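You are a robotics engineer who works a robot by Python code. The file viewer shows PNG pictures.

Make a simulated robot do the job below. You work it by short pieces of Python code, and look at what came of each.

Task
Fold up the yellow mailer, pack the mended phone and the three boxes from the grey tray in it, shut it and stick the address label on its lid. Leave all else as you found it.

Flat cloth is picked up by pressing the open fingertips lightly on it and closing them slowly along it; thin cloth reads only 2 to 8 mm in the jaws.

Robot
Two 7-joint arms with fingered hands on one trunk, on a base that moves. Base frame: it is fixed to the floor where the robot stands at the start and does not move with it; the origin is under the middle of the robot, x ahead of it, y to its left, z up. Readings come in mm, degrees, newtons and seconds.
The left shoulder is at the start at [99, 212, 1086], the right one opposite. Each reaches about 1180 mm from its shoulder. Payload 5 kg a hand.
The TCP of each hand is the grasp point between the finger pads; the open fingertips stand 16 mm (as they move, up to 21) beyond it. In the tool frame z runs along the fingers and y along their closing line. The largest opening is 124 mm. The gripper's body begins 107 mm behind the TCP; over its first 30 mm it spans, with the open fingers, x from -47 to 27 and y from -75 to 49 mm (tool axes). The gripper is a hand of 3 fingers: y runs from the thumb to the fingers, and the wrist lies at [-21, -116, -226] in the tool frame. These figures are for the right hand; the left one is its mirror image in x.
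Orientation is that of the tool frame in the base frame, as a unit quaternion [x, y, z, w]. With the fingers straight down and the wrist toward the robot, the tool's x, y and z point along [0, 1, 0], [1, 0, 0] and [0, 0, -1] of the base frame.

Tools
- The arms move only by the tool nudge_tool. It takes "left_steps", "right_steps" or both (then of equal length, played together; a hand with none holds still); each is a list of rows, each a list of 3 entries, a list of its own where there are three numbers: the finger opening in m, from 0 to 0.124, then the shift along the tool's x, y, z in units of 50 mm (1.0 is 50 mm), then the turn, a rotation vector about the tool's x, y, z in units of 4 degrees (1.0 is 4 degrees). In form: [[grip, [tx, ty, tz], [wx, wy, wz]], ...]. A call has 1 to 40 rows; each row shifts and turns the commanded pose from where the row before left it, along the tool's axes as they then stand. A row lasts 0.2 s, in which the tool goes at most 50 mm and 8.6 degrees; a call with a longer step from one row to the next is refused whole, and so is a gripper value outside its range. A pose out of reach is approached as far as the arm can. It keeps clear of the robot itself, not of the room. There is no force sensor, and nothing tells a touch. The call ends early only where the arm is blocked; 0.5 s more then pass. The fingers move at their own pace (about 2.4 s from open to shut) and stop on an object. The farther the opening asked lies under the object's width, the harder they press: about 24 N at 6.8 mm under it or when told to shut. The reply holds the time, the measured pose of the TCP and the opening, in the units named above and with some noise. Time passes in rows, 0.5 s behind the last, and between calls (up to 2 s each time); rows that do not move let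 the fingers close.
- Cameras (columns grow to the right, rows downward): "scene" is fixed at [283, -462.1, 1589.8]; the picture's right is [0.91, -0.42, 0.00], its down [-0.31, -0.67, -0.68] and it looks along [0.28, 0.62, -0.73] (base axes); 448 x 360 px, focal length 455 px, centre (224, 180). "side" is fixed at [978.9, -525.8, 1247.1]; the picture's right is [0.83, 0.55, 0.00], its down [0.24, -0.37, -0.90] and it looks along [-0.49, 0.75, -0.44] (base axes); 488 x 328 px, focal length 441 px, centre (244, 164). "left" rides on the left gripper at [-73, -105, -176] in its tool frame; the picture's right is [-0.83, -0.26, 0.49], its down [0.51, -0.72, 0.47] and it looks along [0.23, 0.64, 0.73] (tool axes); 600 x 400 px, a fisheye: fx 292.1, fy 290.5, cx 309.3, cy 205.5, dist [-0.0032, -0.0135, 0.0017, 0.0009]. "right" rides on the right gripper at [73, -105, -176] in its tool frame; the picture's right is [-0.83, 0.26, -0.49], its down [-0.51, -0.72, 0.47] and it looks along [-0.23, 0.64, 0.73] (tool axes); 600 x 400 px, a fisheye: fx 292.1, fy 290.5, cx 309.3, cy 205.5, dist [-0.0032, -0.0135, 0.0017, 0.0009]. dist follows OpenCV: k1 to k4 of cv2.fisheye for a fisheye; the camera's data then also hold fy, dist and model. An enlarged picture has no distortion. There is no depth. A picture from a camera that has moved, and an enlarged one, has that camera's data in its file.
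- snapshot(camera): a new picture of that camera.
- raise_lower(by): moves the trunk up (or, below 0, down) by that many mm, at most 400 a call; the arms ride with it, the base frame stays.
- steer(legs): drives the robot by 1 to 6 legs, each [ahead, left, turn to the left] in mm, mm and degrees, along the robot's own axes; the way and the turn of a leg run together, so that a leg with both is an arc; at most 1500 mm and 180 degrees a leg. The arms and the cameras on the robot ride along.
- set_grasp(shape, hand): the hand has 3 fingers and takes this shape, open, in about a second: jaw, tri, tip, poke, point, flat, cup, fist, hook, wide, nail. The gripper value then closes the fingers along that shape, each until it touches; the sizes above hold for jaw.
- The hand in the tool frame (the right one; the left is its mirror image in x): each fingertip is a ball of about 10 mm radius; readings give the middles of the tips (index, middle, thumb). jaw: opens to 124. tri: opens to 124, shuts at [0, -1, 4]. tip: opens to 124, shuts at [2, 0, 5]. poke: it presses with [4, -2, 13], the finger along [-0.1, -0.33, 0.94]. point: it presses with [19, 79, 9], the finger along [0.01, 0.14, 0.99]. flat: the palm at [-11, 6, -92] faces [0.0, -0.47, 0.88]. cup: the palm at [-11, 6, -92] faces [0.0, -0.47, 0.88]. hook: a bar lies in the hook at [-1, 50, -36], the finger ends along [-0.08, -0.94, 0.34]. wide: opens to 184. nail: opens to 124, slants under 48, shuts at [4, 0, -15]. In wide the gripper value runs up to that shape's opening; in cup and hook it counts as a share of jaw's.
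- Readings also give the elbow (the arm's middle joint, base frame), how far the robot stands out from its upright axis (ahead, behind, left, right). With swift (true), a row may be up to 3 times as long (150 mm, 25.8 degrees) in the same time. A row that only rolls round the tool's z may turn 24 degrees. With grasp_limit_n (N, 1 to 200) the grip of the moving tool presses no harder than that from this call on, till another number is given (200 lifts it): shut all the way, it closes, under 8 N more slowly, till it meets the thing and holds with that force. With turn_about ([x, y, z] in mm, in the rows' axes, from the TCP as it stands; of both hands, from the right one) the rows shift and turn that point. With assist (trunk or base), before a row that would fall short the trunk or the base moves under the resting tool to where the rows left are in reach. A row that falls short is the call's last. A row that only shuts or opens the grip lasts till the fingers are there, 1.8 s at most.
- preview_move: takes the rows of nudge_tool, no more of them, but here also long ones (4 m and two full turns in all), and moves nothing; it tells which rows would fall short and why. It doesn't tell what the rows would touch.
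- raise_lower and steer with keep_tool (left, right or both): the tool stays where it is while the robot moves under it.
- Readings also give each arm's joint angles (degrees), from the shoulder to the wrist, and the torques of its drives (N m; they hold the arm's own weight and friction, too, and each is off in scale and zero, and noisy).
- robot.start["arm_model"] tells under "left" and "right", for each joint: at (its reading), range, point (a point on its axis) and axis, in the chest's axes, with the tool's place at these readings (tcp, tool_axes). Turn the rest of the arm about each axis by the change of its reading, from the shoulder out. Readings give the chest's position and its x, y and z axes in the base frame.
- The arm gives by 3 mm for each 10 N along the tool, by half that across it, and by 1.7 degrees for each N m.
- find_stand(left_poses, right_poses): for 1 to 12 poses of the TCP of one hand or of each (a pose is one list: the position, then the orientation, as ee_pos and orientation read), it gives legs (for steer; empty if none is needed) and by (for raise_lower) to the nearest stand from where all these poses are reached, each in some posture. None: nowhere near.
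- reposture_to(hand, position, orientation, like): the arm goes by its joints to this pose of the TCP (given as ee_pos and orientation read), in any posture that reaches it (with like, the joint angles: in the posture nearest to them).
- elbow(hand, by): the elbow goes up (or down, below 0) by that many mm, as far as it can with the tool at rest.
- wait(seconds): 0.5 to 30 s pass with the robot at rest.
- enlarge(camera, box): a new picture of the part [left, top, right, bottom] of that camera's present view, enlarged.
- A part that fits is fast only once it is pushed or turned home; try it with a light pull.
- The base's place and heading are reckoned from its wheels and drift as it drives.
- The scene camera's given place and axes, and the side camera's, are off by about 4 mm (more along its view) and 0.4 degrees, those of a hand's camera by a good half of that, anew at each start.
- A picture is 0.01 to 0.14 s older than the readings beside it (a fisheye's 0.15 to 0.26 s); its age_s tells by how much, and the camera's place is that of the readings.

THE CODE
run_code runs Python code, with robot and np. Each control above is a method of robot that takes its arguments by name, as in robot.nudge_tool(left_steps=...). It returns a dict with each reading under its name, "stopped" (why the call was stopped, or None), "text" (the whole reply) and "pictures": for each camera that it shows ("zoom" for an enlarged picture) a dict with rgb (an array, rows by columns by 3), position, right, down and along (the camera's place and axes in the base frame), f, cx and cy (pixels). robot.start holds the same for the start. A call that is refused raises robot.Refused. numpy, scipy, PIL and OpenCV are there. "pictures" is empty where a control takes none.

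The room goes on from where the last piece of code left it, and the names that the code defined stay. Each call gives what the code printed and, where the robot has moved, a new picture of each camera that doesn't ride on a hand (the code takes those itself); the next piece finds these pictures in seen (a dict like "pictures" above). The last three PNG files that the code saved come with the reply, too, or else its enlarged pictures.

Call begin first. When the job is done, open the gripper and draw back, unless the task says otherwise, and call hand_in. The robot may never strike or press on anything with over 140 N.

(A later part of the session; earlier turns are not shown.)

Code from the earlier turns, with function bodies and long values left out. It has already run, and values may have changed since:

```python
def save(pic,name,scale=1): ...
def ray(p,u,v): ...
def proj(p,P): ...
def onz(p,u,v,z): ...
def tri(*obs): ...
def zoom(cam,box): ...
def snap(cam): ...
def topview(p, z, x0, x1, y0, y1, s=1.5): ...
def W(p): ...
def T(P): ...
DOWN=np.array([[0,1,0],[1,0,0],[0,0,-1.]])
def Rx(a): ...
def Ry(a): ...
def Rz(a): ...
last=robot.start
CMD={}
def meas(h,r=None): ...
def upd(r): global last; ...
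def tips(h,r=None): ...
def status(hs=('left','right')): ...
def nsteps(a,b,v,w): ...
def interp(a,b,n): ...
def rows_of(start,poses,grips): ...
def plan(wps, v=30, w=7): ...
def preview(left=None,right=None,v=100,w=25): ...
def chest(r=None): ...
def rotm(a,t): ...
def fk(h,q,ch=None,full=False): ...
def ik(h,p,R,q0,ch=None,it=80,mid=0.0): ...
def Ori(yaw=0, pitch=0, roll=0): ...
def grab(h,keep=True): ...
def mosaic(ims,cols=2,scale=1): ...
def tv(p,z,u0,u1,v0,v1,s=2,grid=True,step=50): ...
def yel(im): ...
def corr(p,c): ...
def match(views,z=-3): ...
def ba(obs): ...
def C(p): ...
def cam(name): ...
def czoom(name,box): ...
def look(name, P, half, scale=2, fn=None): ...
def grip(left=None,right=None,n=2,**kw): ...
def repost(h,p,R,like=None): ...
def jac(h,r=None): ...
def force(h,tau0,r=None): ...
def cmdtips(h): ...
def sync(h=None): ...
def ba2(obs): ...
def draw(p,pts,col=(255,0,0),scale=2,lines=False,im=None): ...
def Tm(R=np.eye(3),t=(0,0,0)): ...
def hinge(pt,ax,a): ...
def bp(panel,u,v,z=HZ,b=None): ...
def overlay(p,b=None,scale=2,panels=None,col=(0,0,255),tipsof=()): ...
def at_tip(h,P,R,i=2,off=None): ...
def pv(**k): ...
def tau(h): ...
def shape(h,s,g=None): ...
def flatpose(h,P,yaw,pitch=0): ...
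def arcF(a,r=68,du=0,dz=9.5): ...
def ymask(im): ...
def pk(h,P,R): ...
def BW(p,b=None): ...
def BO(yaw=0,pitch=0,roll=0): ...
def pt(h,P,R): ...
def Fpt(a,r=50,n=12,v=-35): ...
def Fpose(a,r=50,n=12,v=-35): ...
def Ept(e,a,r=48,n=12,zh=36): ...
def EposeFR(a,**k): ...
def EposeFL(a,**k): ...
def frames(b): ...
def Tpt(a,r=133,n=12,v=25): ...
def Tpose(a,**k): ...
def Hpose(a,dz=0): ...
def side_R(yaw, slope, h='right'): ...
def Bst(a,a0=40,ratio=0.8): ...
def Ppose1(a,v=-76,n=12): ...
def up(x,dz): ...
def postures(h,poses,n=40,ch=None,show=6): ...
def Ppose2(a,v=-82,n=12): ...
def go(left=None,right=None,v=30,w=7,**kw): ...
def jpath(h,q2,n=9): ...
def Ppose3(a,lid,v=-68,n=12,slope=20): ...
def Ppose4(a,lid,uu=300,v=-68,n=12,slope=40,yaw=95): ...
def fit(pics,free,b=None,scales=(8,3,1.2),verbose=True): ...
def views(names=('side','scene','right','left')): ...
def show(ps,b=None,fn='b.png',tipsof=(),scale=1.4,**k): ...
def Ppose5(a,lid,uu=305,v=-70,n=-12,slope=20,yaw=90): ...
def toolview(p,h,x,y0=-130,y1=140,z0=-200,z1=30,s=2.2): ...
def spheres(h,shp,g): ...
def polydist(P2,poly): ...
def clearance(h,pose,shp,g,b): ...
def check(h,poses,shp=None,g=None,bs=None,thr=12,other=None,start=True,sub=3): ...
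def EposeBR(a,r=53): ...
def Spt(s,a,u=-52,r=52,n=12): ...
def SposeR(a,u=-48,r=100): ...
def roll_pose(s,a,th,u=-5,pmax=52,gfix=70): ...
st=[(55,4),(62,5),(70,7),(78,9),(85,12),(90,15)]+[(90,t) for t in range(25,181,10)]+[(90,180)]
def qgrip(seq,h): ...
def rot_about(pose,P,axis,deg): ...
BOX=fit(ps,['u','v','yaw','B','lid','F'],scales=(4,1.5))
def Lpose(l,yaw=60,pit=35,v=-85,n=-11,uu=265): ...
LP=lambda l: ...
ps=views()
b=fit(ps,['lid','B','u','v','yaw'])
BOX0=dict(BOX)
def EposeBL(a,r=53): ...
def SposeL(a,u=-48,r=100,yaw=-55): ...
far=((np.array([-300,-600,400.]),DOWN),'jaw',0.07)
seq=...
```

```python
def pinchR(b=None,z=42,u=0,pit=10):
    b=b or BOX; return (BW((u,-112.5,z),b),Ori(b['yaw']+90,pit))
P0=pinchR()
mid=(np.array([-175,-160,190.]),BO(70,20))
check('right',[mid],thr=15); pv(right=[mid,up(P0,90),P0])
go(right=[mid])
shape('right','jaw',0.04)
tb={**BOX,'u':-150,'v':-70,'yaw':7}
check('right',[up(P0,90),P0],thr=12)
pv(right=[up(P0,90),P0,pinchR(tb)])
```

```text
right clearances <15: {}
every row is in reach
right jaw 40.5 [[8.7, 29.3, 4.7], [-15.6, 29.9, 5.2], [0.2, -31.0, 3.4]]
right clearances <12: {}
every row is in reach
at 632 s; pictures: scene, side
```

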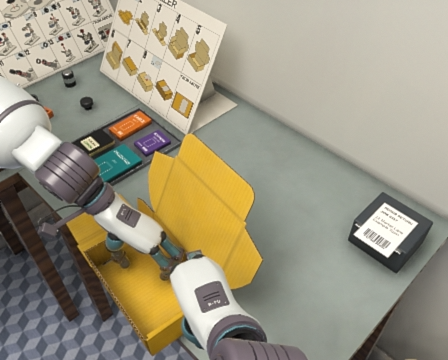

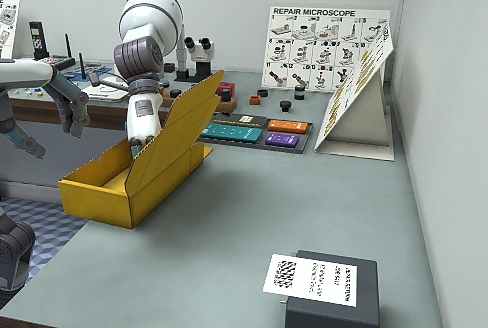

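```python
go(right=[up(P0,90)],v=25); go(right=[P0],v=14)
r=grip(right=0.0,n=3,grasp_limit_n=15); print(r['right_grip_width'])
pl,Rl=CMD['left']
wp=[(pl+Rz(BOX['yaw'])@np.array([-5,0,25.]),Rl),(pl+Rz(BOX['yaw'])@np.array([-5,0,130.]),Rl),(np.array([-170,160,190.]),BO(-70,15))]
check('left',wp,thr=8); 
if pv(left=wp): go(left=wp,v=20)
status()
ps=views(); b=fit(ps,['lid','B','u','v','yaw']); show(ps,b)
```

```text
5.6
left clearances <8: {'B': (6.7, 'mid1', 0), 'lid': (6.7, 'mid1', 0)}
every row is in reach
left pos [-169.7   160.52  189.6 ] err [ 0.3   0.52 -0.4 ] rerr [-0.42 -0.05 -0.17] grip 68.6 jaw
   joints [106.0, 70.3, -100.0, 126.6, 109.2, -31.3, -39.7] elbow [-444.  680.  472.]
right pos [-164.67 -104.41   41.5 ] err [-0.68 -1.65 -0.5 ] rerr [-0.08 -0.04  0.06] grip 6.4 jaw
   joints [48.0, 54.8, -44.2, 116.7, 86.8, -55.9, -45.1] elbow [-488. -562.  246.]
{'lid': -22.3, 'B': 85.9, 'u': -144.9, 'v': 7.8, 'yaw': -8.1} inliers 0.54
at 641 s; pictures: scene, side, b.png
```

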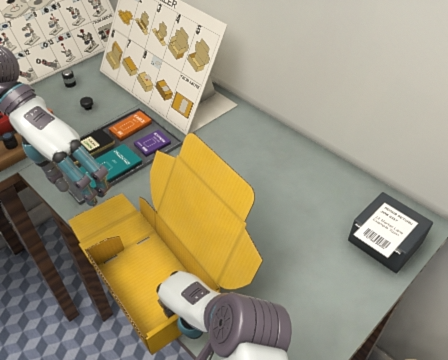

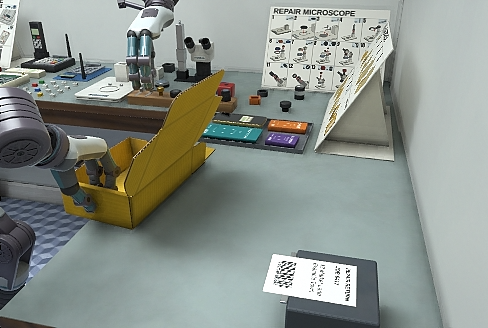

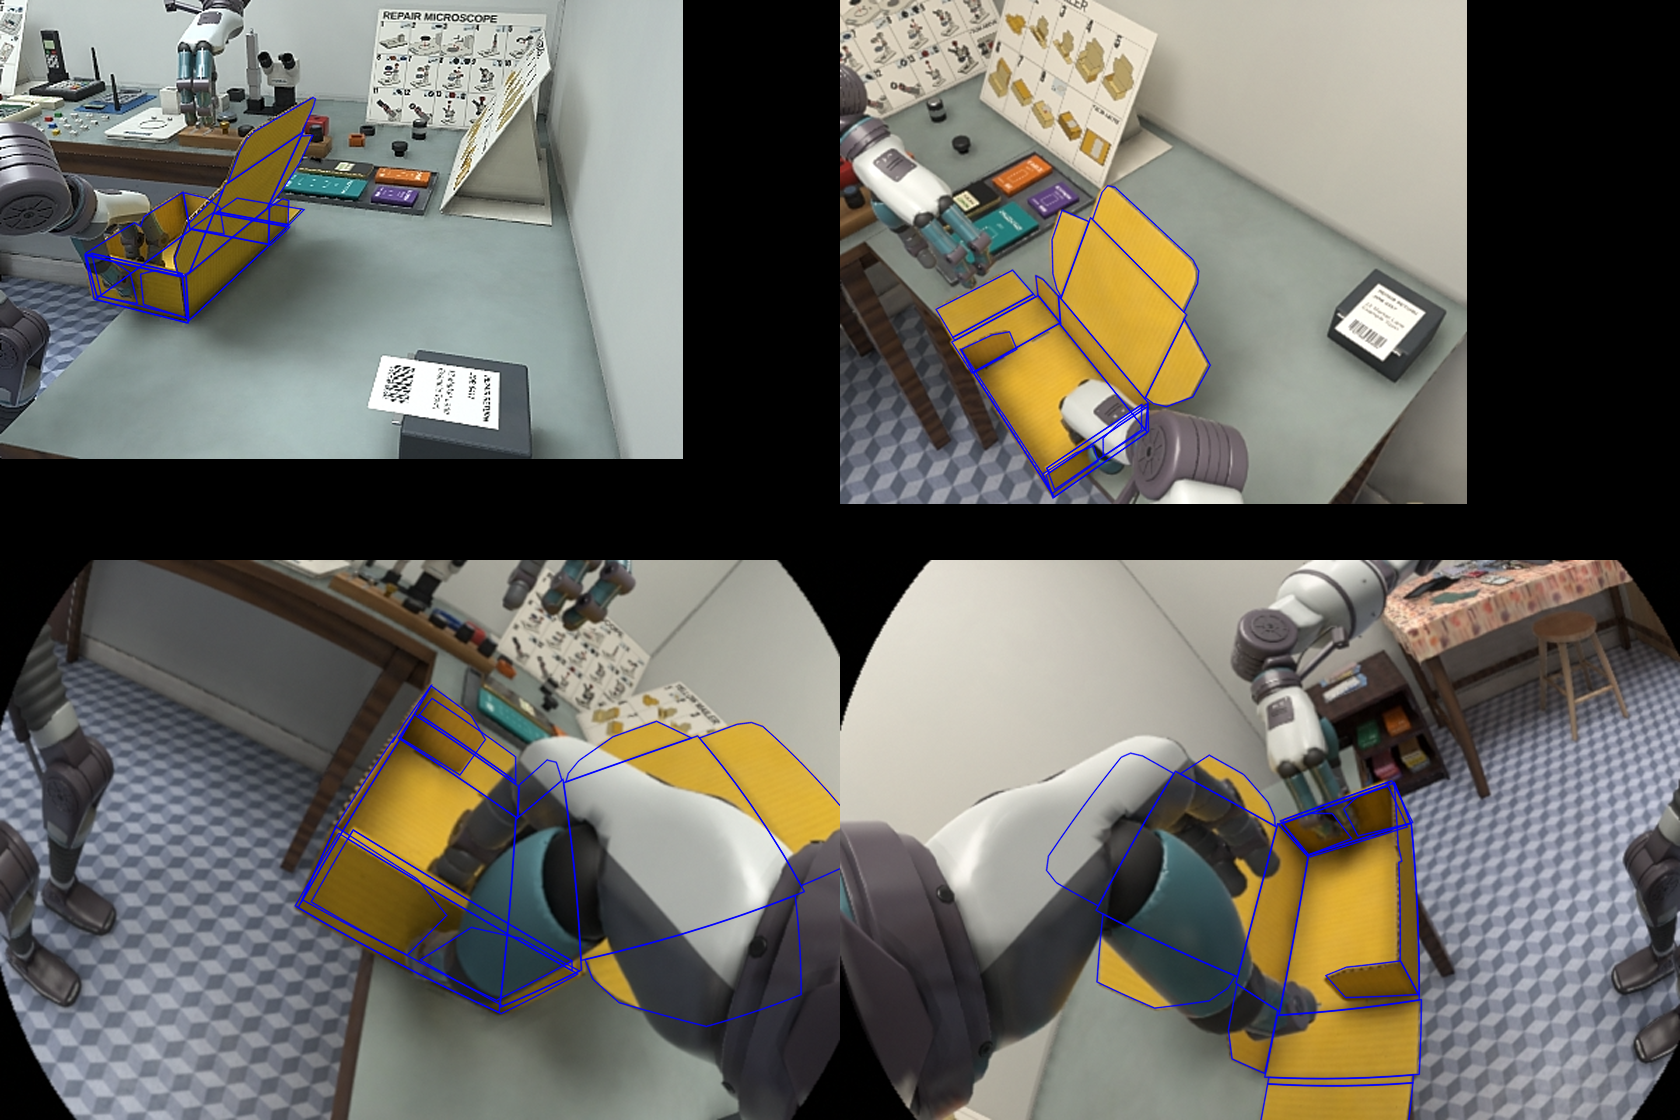

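```python
r=grip(right=0.0,n=2,grasp_limit_n=200); print(r['right_grip_width'])
BOX.update(b)
rel=Rz(-BOX['yaw'])@(CMD['right'][0]-np.array([BOX['u'],BOX['v'],0])); print(rel)
tb={**BOX,'u':-148,'v':-70,'yaw':7.5}
tgt=(BW(rel,tb),Rz(tb['yaw']-BOX['yaw'])@CMD['right'][1])
if pv(right=[tgt]): go(right=[tgt],v=8,w=2)
BOX.update(tb)
ps=views(); b=fit(ps,['lid','B','u','v','yaw','F','FL']); show(ps,b)
```

```text
4.8
[  -3.32 -112.15   42.  ]
every row is in reach
{'lid': -20.0, 'B': 84.4, 'u': -152.3, 'v': -67.8, 'yaw': 7.1, 'F': 85.9, 'FL': 94.4} inliers 0.59
at 645 s; pictures: scene, side, b.png
```

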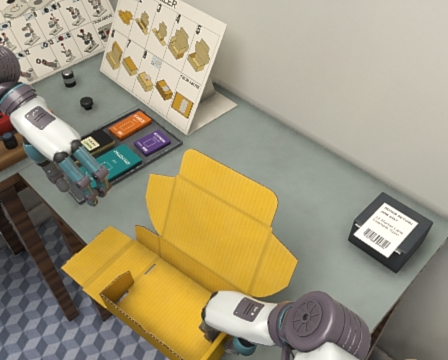

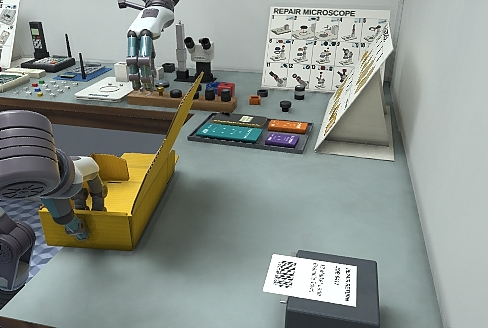

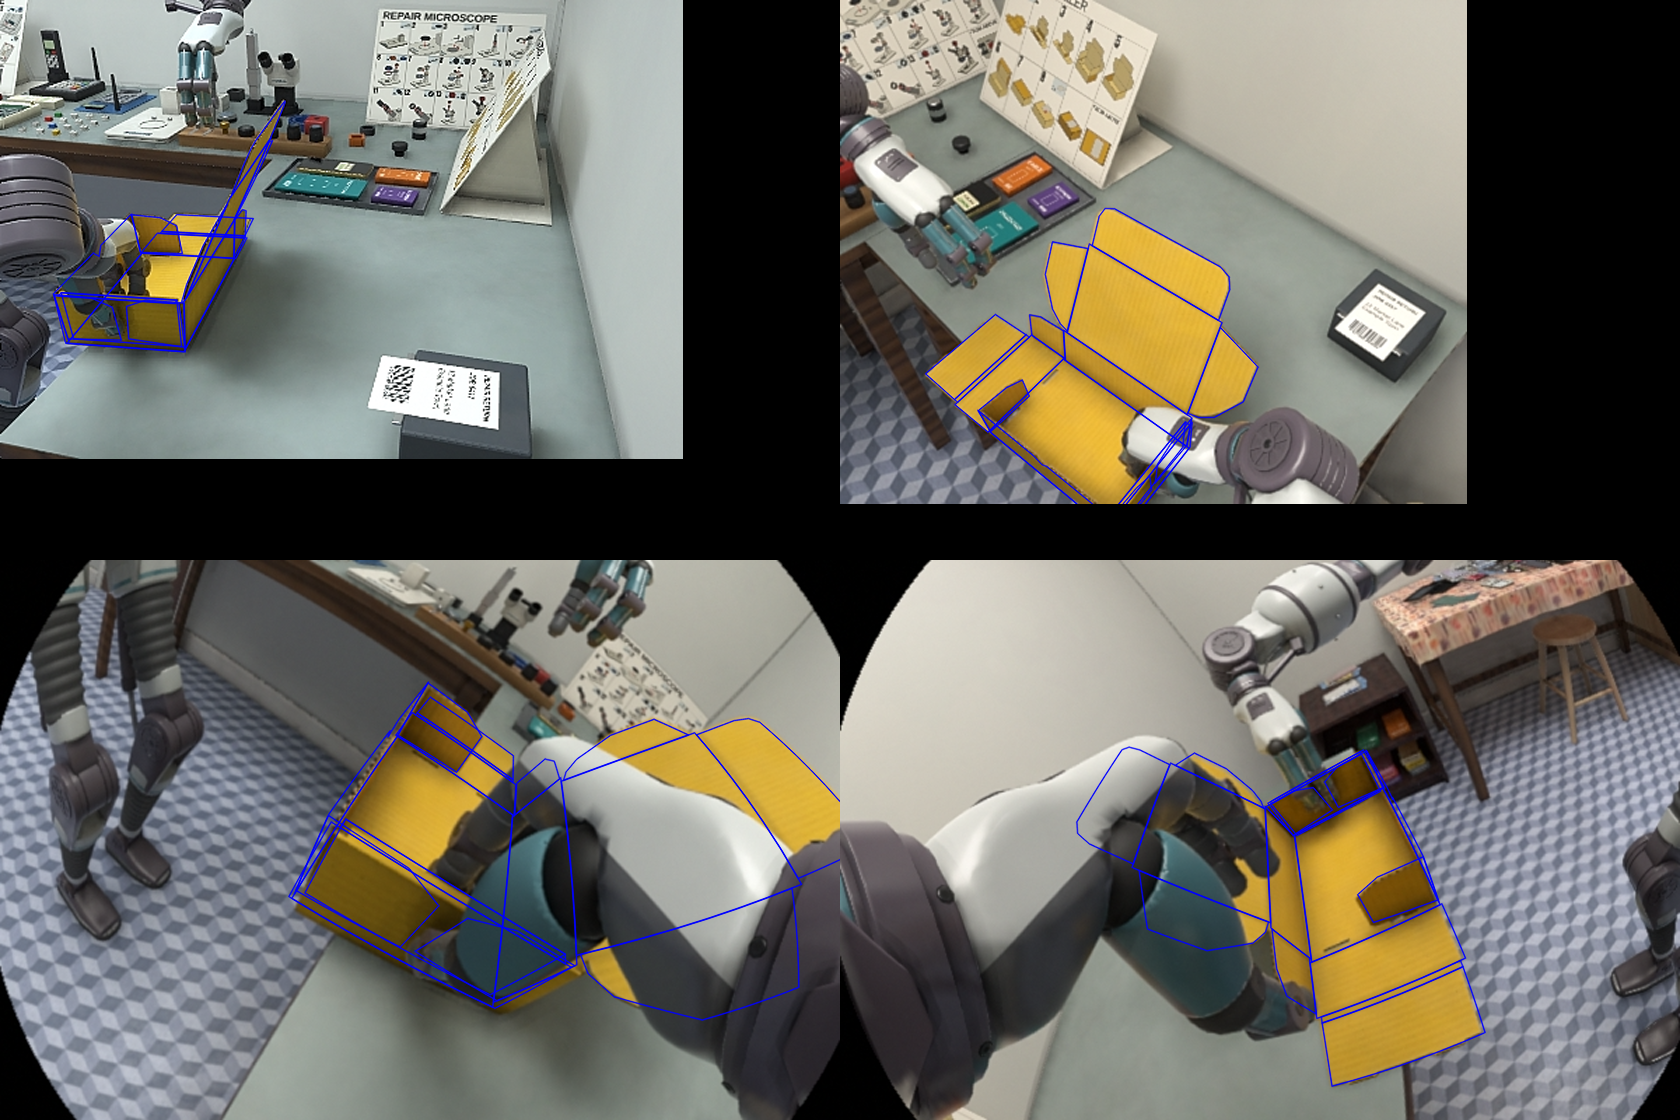

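```python
BOX.update(b); BOX['B']=85.5; BOX['lid']=-21.5
grip(right=0.04,n=3)
p,R=CMD['right']
holdR=(BW((3,-28,11)),BO(62,0))
wp=[(p+[0,0,60],R,0.04),(holdR[0]+[0,0,95],holdR[1],0.07),(holdR[0]+[0,0,20],holdR[1],0.07)]
check('right',wp,thr=10)
if pv(right=wp):
    go(right=wp,v=20); t0=tau('right')
    go(right=[holdR],v=5); print(force('right',t0))
shape('left','point')
status()
ps=views(); b=fit(ps,['lid','u','v','yaw']); show(ps,b)
```

```text
right clearances <10: {}
every row is in reach
[-1.01 -3.09 14.78]
left point 119.1 [[-19.4, 77.0, 0.0], [14.4, -7.8, -69.1], [-23.2, 36.5, -32.3]]
left pos [-169.81  161.09  188.3 ] err [ 0.19  1.09 -1.7 ] rerr [-0.41  0.05 -0.29] grip 119.1 point
   joints [105.6, 70.1, -100.2, 126.4, 109.1, -31.1, -39.8] elbow [-444.  674.  475.]
right pos [-147.09  -96.1    18.7 ] err [-1.23 -0.89  7.7 ] rerr [-0.08 -0.21  0.08] grip 67.4 jaw
   joints [51.4, 51.6, -49.9, 117.7, 66.3, -58.3, -20.4] elbow [-466. -541.  237.]
{'lid': -20.9, 'u': -150.2, 'v': -69.4, 'yaw': 7.8} inliers 0.56
at 654 s; pictures: scene, side, b.png
```

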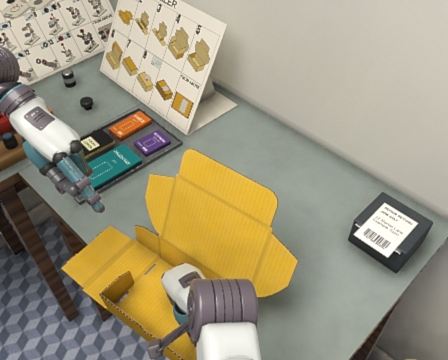

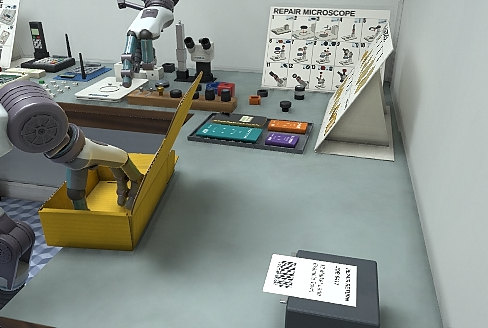

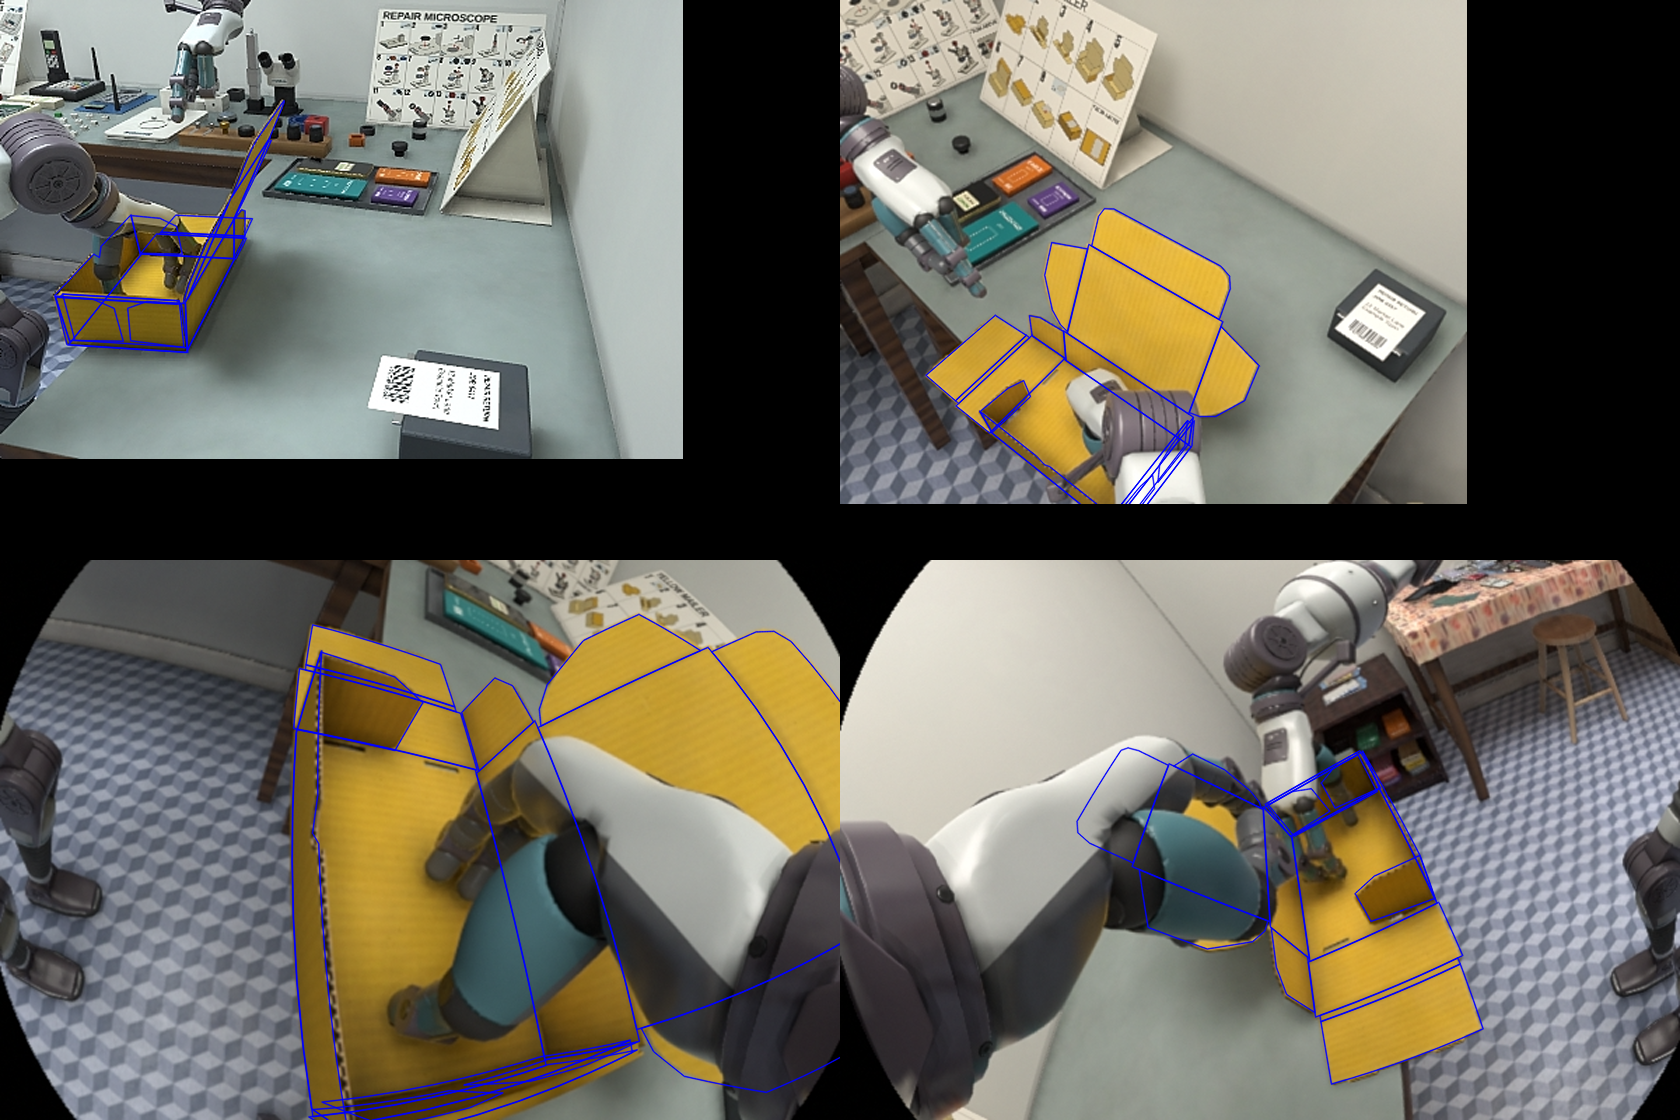

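```python
BOX.update(b)
E0=EposeBL(-14)
dv=Rz(BOX['yaw'])@np.array([0,1.,0])
wp=[(E0[0]+dv*75+[0,0,120],E0[1]),(E0[0]+dv*60+[0,0,25],E0[1]),(E0[0]+dv*30+[0,0,3],E0[1]),E0]
check('left',wp,thr=14)
As=[0,15,30,45,60,75,90,105,115,125,132,137]
seq=[EposeBL(a) for a in As]
check('left',seq,bs=[{**BOX,'BL':a} for a in As],thr=14)
if pv(left=wp+seq):
    go(left=wp[:1],v=30); go(left=wp[1:],v=15)
    status(('left',))
    ps=views(); show(ps,tipsof=('left',))
```

```text
left clearances <14: {'table': (7.3, 'idxtip', 3), 'BL': (13.3, 'idx2', 3)}
left clearances <14: {'BL': (0.0, 'idxtip', 7), 'L': (6.4, 'idxtip', 1), 'table': (8.3, 'idxtip', 0), 'base': (9.7, 'idxtip', 11)}
every row is in reach
left pos [-56.65 178.73  -4.8 ] err [ 0.99  0.33 -1.4 ] rerr [ 0.09 -0.17  0.01] grip 119.1 point
   joints [88.1, 53.3, -95.7, 92.9, 131.5, -39.0, -82.0] elbow [-356.  602.  371.]
at 659 s; pictures: scene, side, b.png
```

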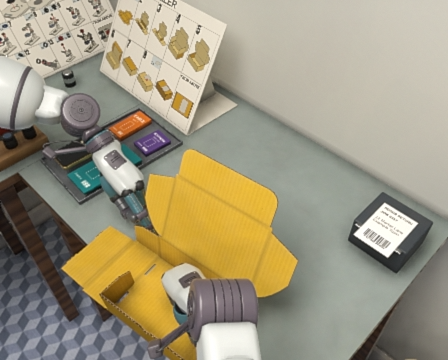

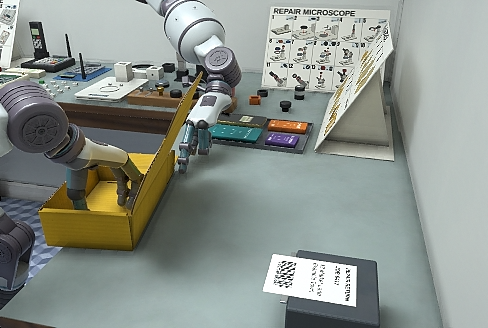

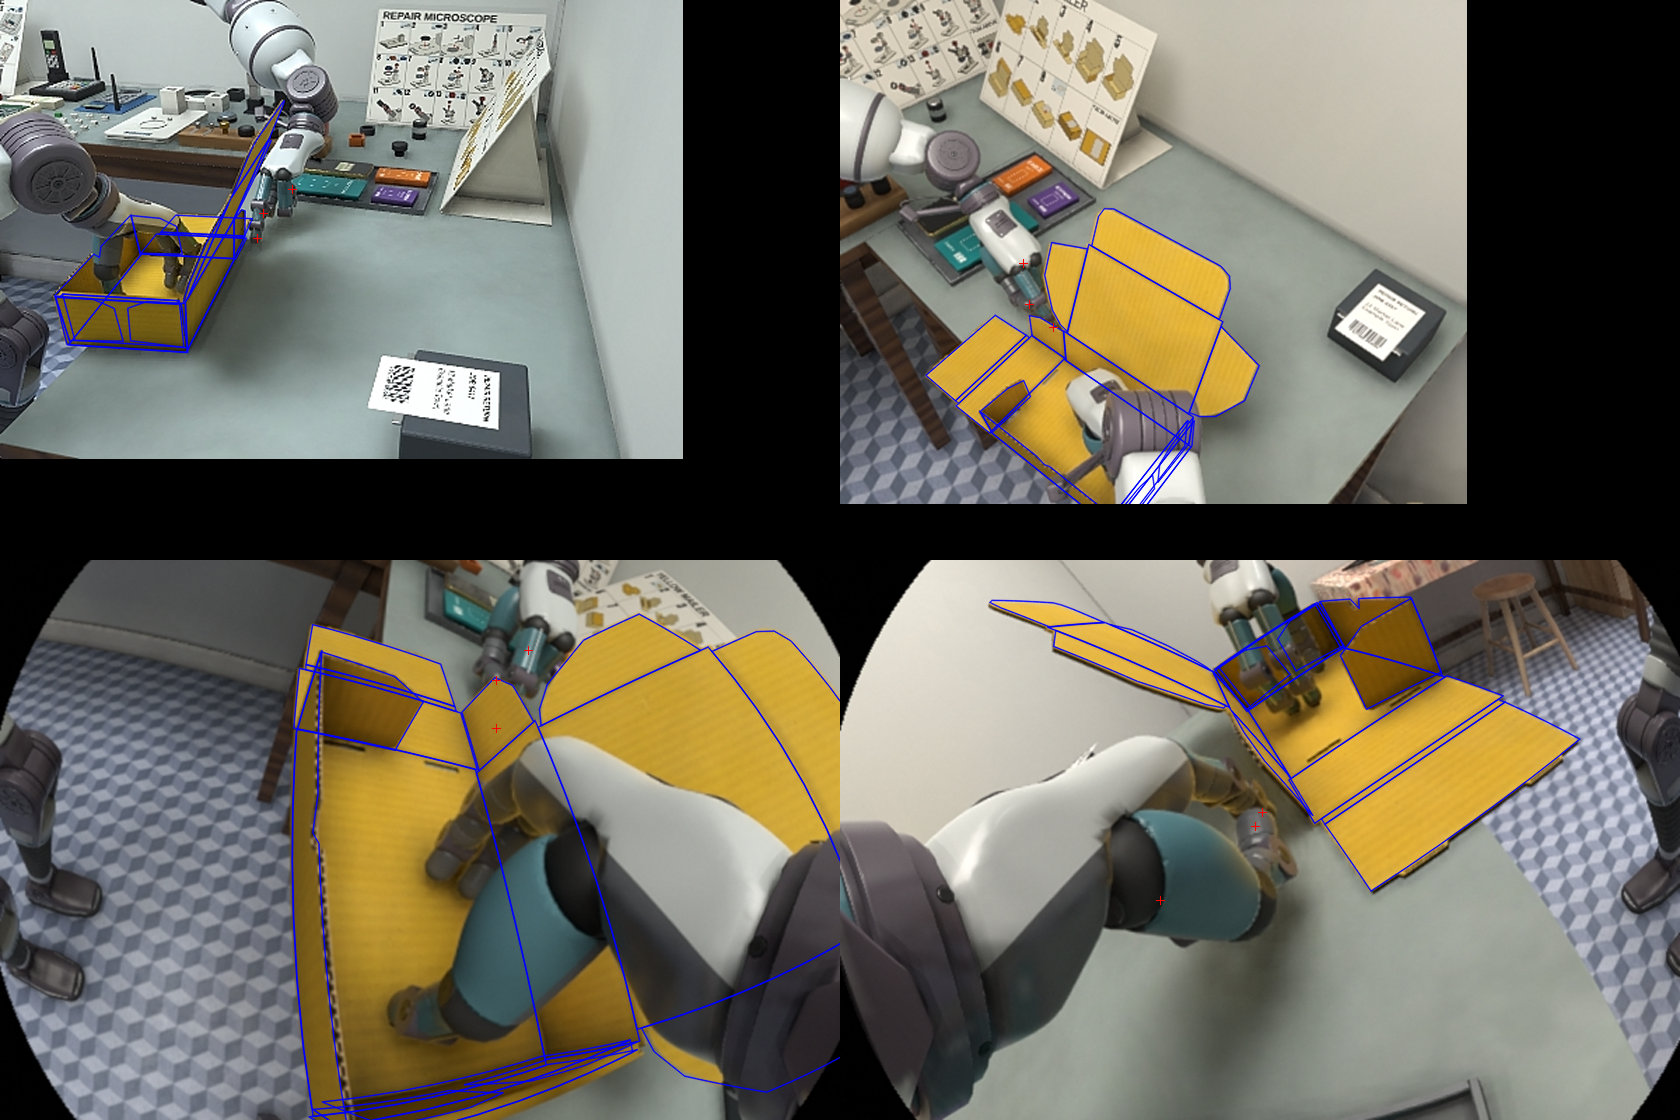

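```python
t0=tau('left')
go(left=[EposeBL(a) for a in (0,15,30,45,60,75)],v=7)
print(force('left',t0)); status()
BOX['BL']=75
ps=views(('scene','left','right')); show(ps,tipsof=('left',))
```

```text
[-1.61 10.21 11.73]
left pos [-146.    145.77    0.5 ] err [ 1.26 -1.2  -1.79] rerr [-0.2  -0.01 -0.14] grip 119.1 point
   joints [101.3, 58.5, -118.9, 113.9, 109.9, -8.7, -48.4] elbow [-369.  632.  430.]
right pos [-147.13  -96.19   18.6 ] err [-1.27 -0.98  7.6 ] rerr [-0.08 -0.21  0.08] grip 68.4 jaw
   joints [51.5, 51.6, -49.8, 117.8, 66.3, -58.3, -20.4] elbow [-463. -539.  237.]
at 663 s; pictures: scene, side, b.png
```

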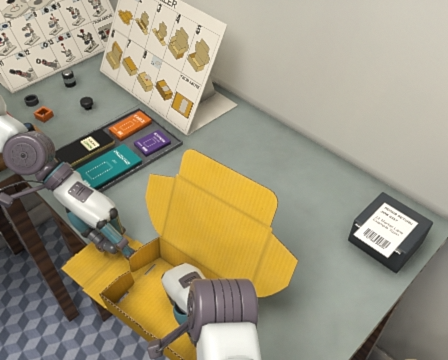

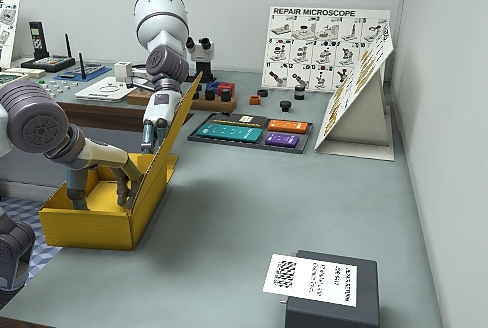

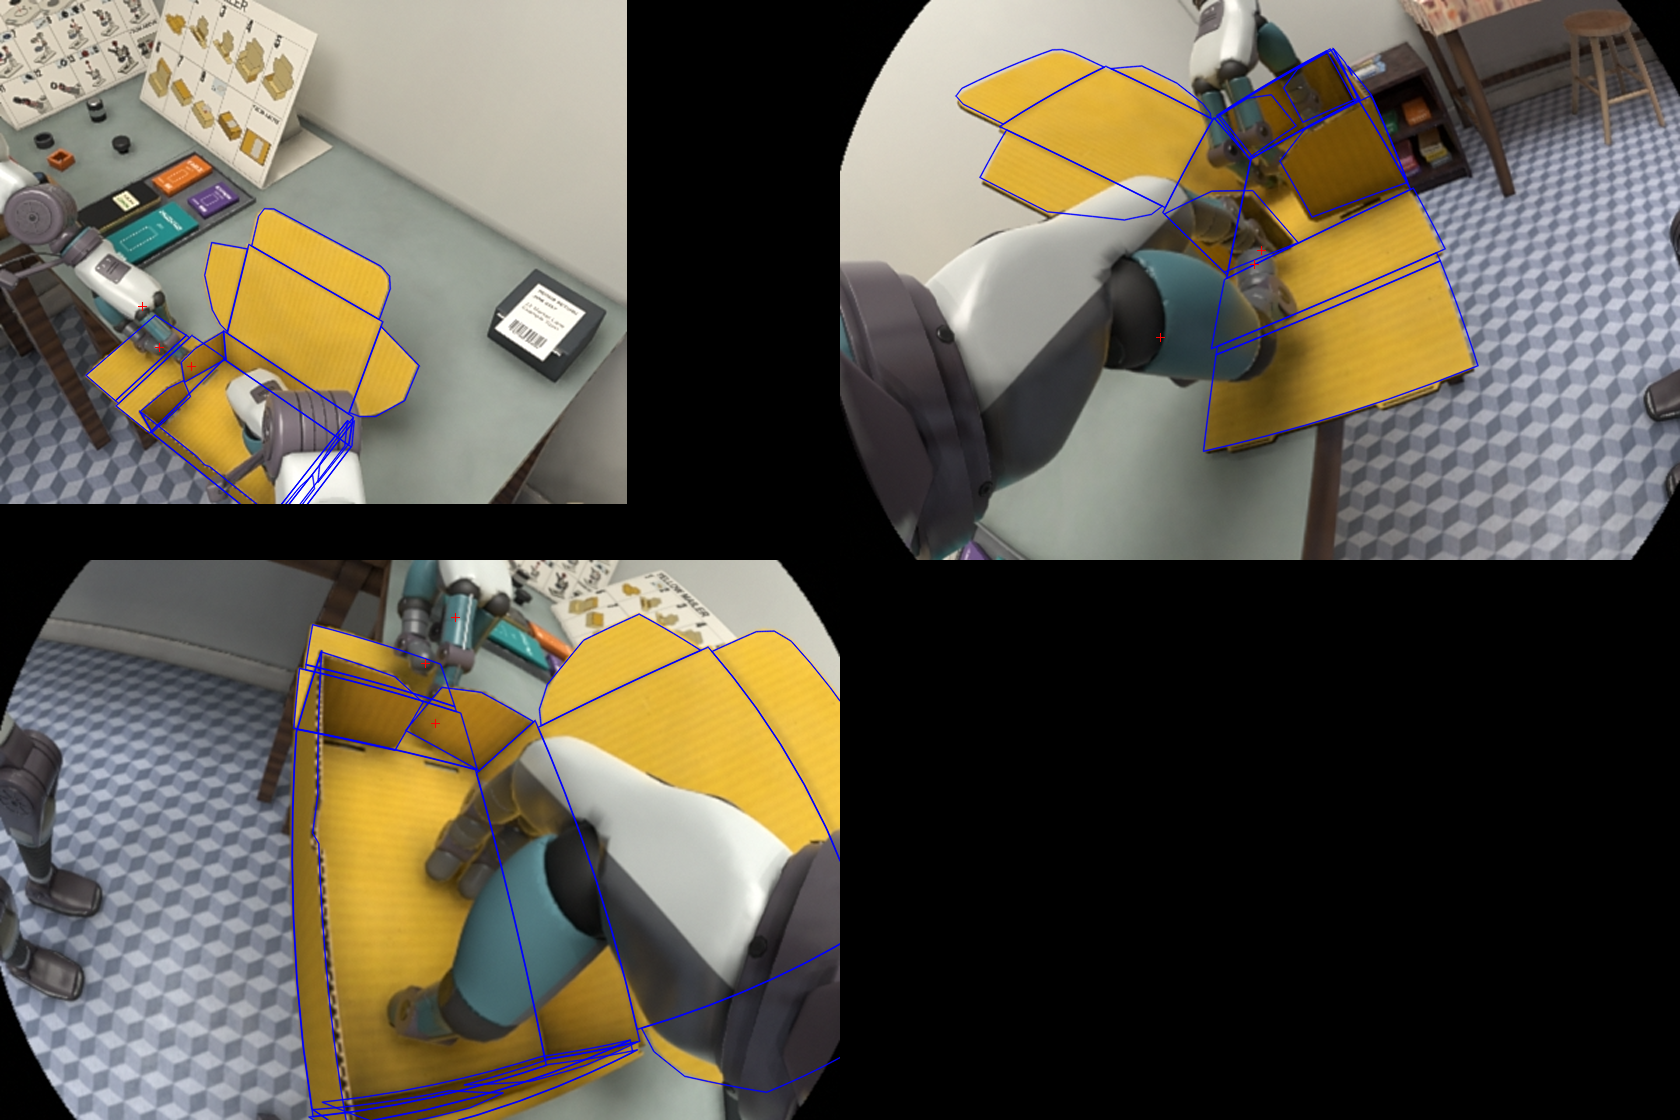

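```python
seq=[EposeBL(a) for a in (90,105,115,125,131,136)]
pv(left=seq)
go(left=seq,v=7)
status(('left',))
BOX['BL']=136
p1=cam('right'); im1=overlay(p1,scale=1.4)
back=[EposeBL(a) for a in (125,110,95,80,70)]
go(left=back,v=12)
BOX['BL']=90
ps=views(('scene','left','right'))
save(mosaic([im1]+[overlay(p,scale=1.4) for p in ps]),'b.png')
```

```text
every row is in reach
left pos [-144.51   91.73    0.2 ] err [-0.45 -0.19 -1.88] rerr [-0.21 -0.04  0.11] grip 119.1 point
   joints [118.1, 42.7, -143.2, 116.2, 128.4, 13.3, -51.2] elbow [-270.  547.  511.]
at 668 s; pictures: scene, side, b.png
```

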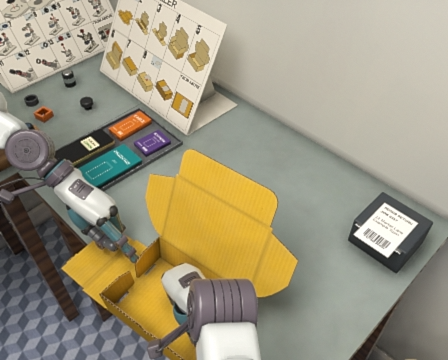

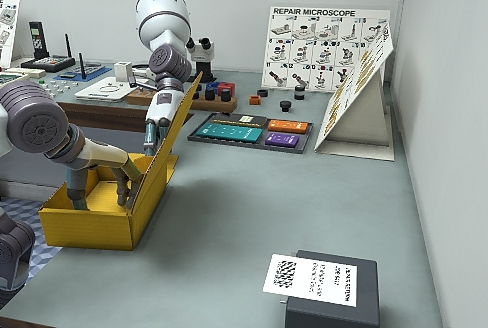

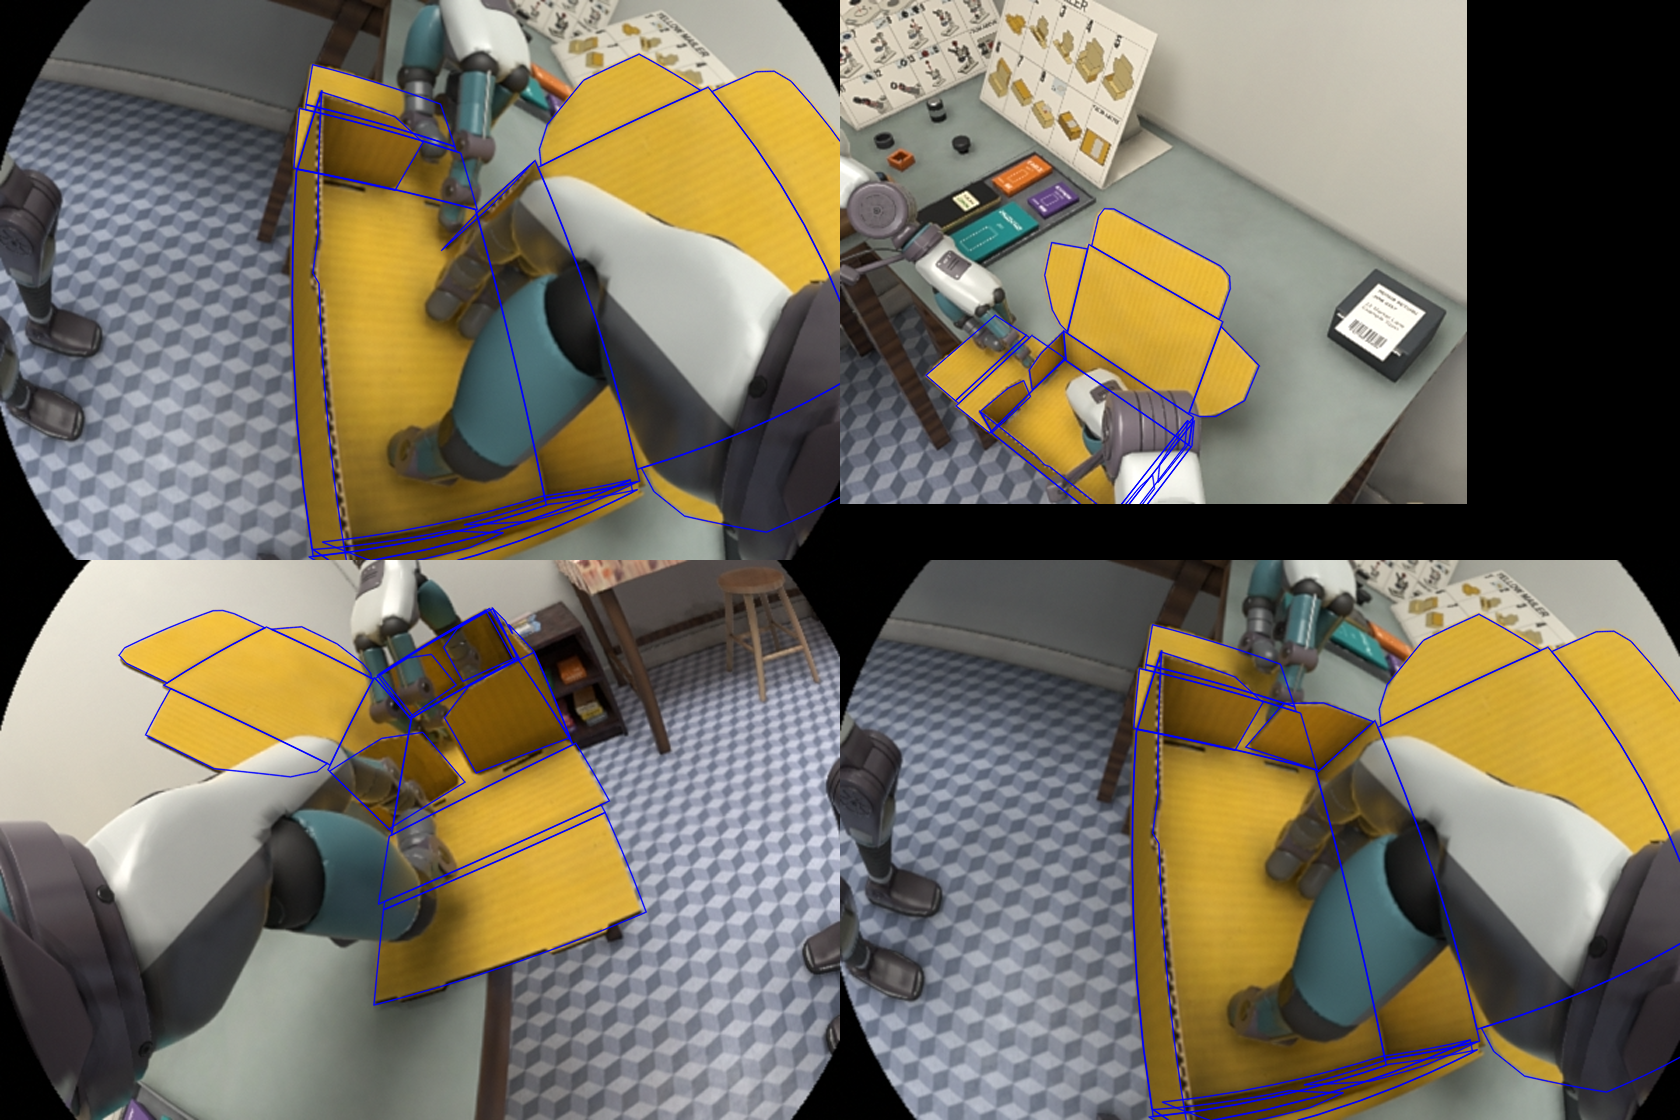

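```python
BOX['BL']=91
SL=lambda a: SposeL(a,yaw=-48)
S0=SL(-14); du=Rz(BOX['yaw'])@np.array([1.,0,0]); dv=Rz(BOX['yaw'])@np.array([0,1.,0])
p,R=CMD['left']
wp=[(p+dv*30+[0,0,45],R),(S0[0]-du*55+dv*30+[0,0,90],S0[1]),(S0[0]-du*55+dv*30+[0,0,-5],S0[1]),S0]
check('left',wp,thr=20)
As=[-5,5,15,30,45,60,75,85,93]
seq=[SL(a) for a in As]
check('left',seq,bs=[{**BOX,'L':max(a+8*(a<40),0)} for a in As],thr=20)
pv(left=wp); pv(left=wp+seq)
```

```text
left clearances <20: {'iL': (5.8, 'idx1', 3)}
left clearances <20: {'iL': (-1.4, 'idx1', 0), 'sL': (15.7, 'idxtip', 4)}
every row is in reach
every row is in reach
at 668 s; pictures: scene, side
```

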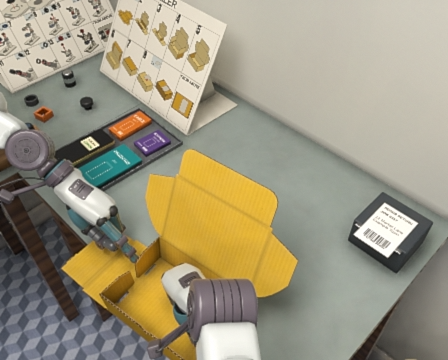

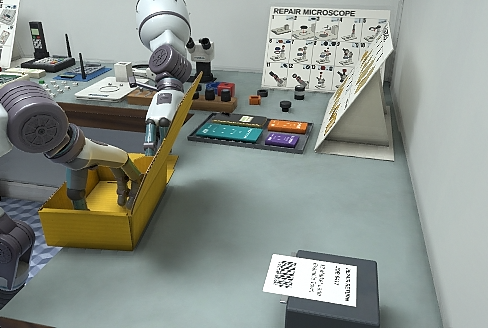

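```python
go(left=wp[:2],v=25,w=5)
status(('left',))
ps=views(); show(ps,tipsof=('left',))
```

```text
left pos [-297.97  197.8   -11.7 ] err [-0.09  0.11 -2.06] rerr [ 0.01 -0.21  0.01] grip 119.1 point
   joints [-14.0, 37.9, -6.1, 115.2, 155.4, -35.7, -132.2] elbow [-839.  532.  178.]
at 672 s; pictures: scene, side, b.png
```

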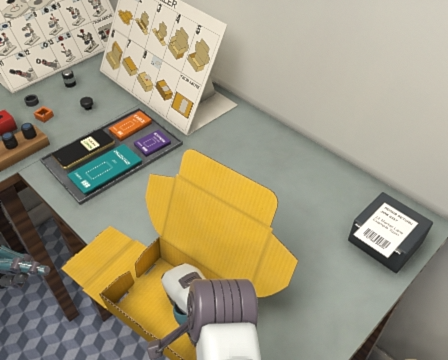

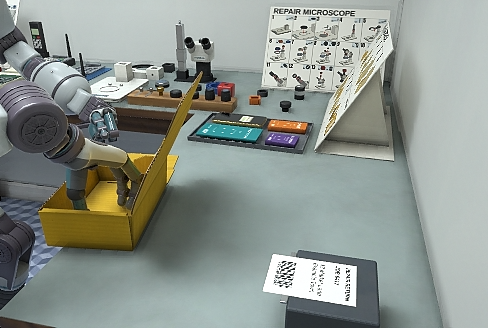

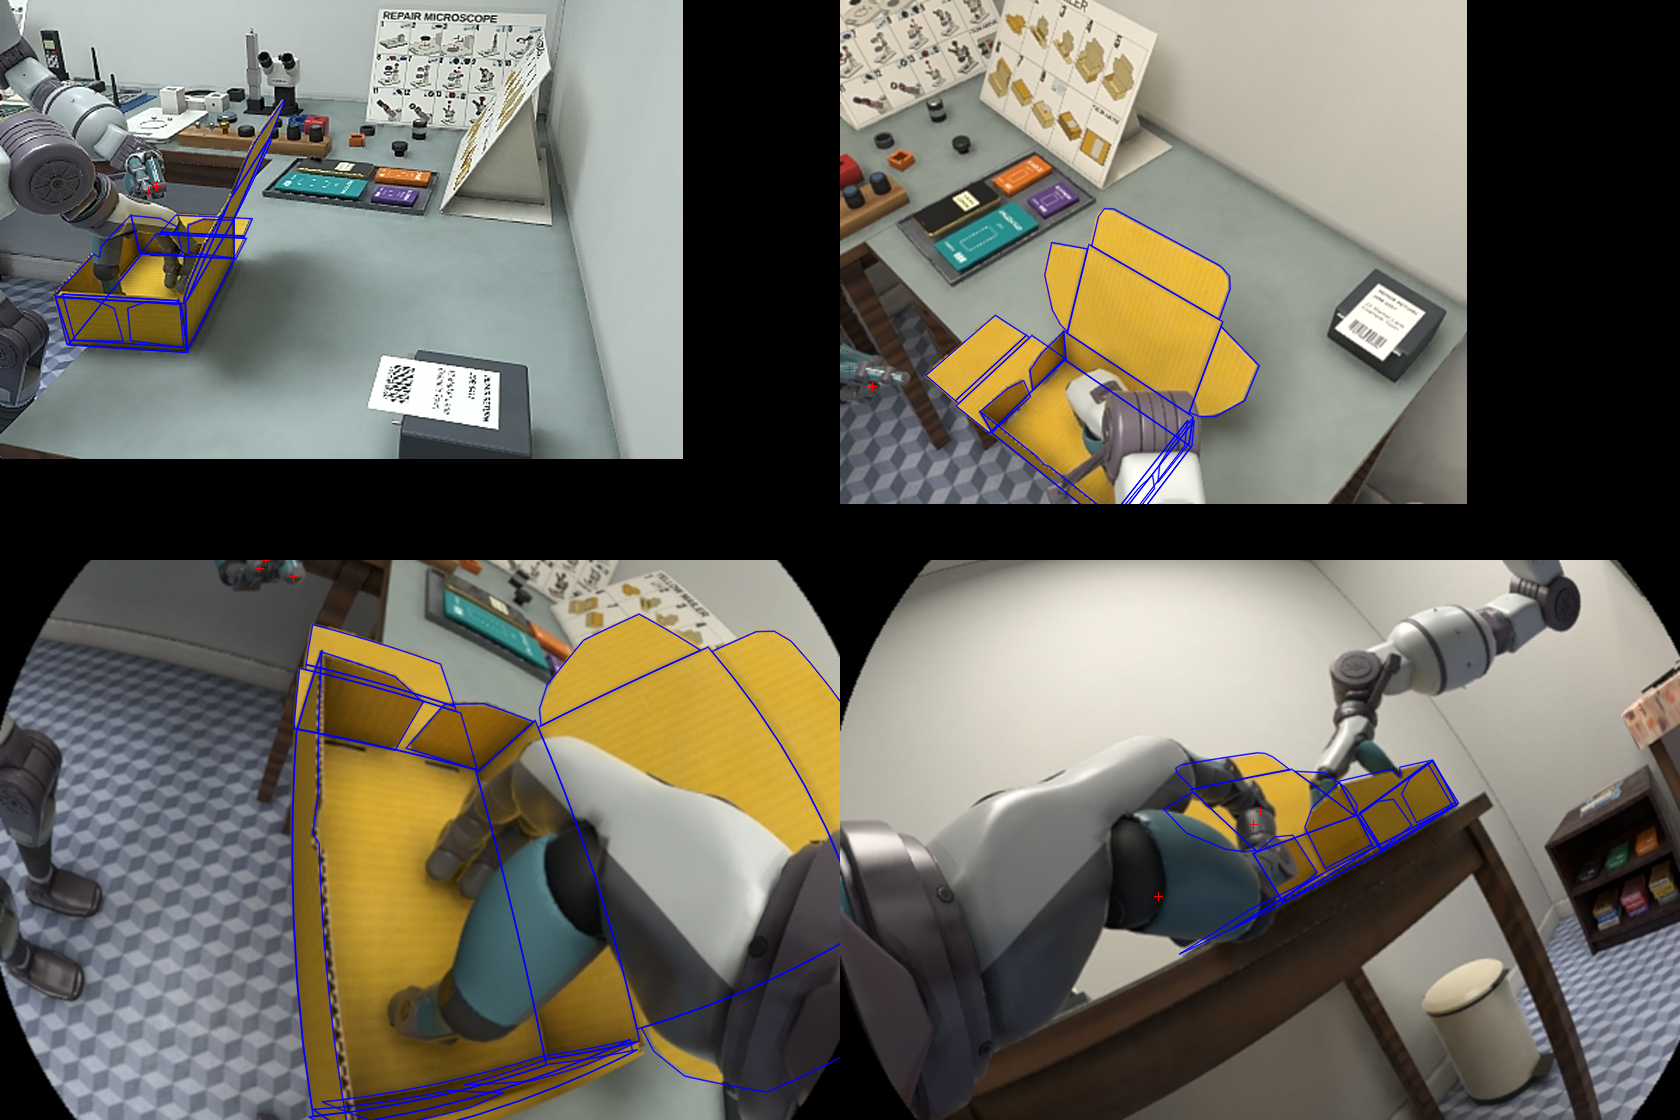

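```python
r=preview(left=wp[2:]); print(r['text']); print([k for k in r])
```

```text
every row is in reach
left fingertips at the last pose, as now bent (base frame): [[234.0, 104.0, 746.0], [157.0, 182.0, 710.0], [188.0, 124.0, 728.0]]
['stopped', 'text', 'every row is in reach', 'left fingertips at the last pose, as now bent (base frame)', 'pictures']
at 672 s; pictures: scene, side
```

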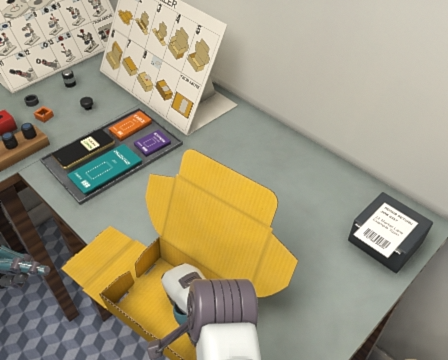

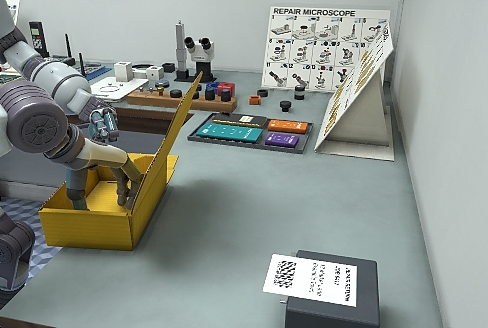

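```python
print([k for k in last if 'left' in k])
def armpred(h,poses):
    q=np.array(last[h+'_joint angles'] if h+'_joint angles' in last else last[h+'_joints'],float);prev=CMD[h]
    for ps_ in poses:
        cur=(np.array(ps_[0],float),ps_[1])
        for c in interp(prev,cur,6): q,e,er=ik(h,c[0],c[1],q,it=20)
        P=fk(h,q,None,True)[2]; prev=cur
        print(q.round(),'elbow',P[3].round(),'wrist',P[5].round(),'mid',((P[3]+P[5])/2).round())
armpred('left',[CMD['left']]+wp[2:]+seq[::2])
z=czoom('side',[0,0,200,134]); save(z,'z.png',2)
```

```text
['left_ee_pos', 'left_orientation', 'left_grip_width', 'left_shape', 'left_fingertips', 'left_joint angles', 'left_joint torques', 'left_elbow', "left joints allow a turn about the tool's z of", 'trunk travel left (down, up)']
[ -14.   38.   -6.  116.  155.  -35. -132.] elbow [-839.  532.  181.] wrist [-451.  400.   12.] mid [-645.  466.   96.]
[  -9.   33.  -10.  101.  154.  -44. -137.] elbow [-822.  492.  140.] wrist [-451.  400.  -83.] mid [-637.  446.   29.]
[  -1.   32.  -14.  100.  153.  -40. -134.] elbow [-775.  487.  117.] wrist [-392.  377.  -78.] mid [-584.  432.   19.]
[  -2.   33.  -13.  102.  153.  -39. -133.] elbow [-778.  495.  124.] wrist [-393.  382.  -63.] mid [-586.  439.   30.]
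[  -4.   37.  -13.  109.  153.  -33. -129.] elbow [-782.  524.  146.] wrist [-394.  384.  -17.] mid [-588.  454.   65.]
[  -4.   44.  -15.  119.  151.  -20. -124.] elbow [-766.  568.  179.] wrist [-393.  365.   53.] mid [-579.  466.  116.]
[   3.   51.  -25.  127.  150.   -6. -119.] elbow [-716.  604.  203.] wrist [-387.  324.  107.] mid [-552.  464.  155.]
[  10.   54.  -34.  129.  150.    2. -117.] elbow [-676.  614.  208.] wrist [-382.  293.  125.] mid [-529.  454.  167.]
at 672 s; pictures: z.png
```

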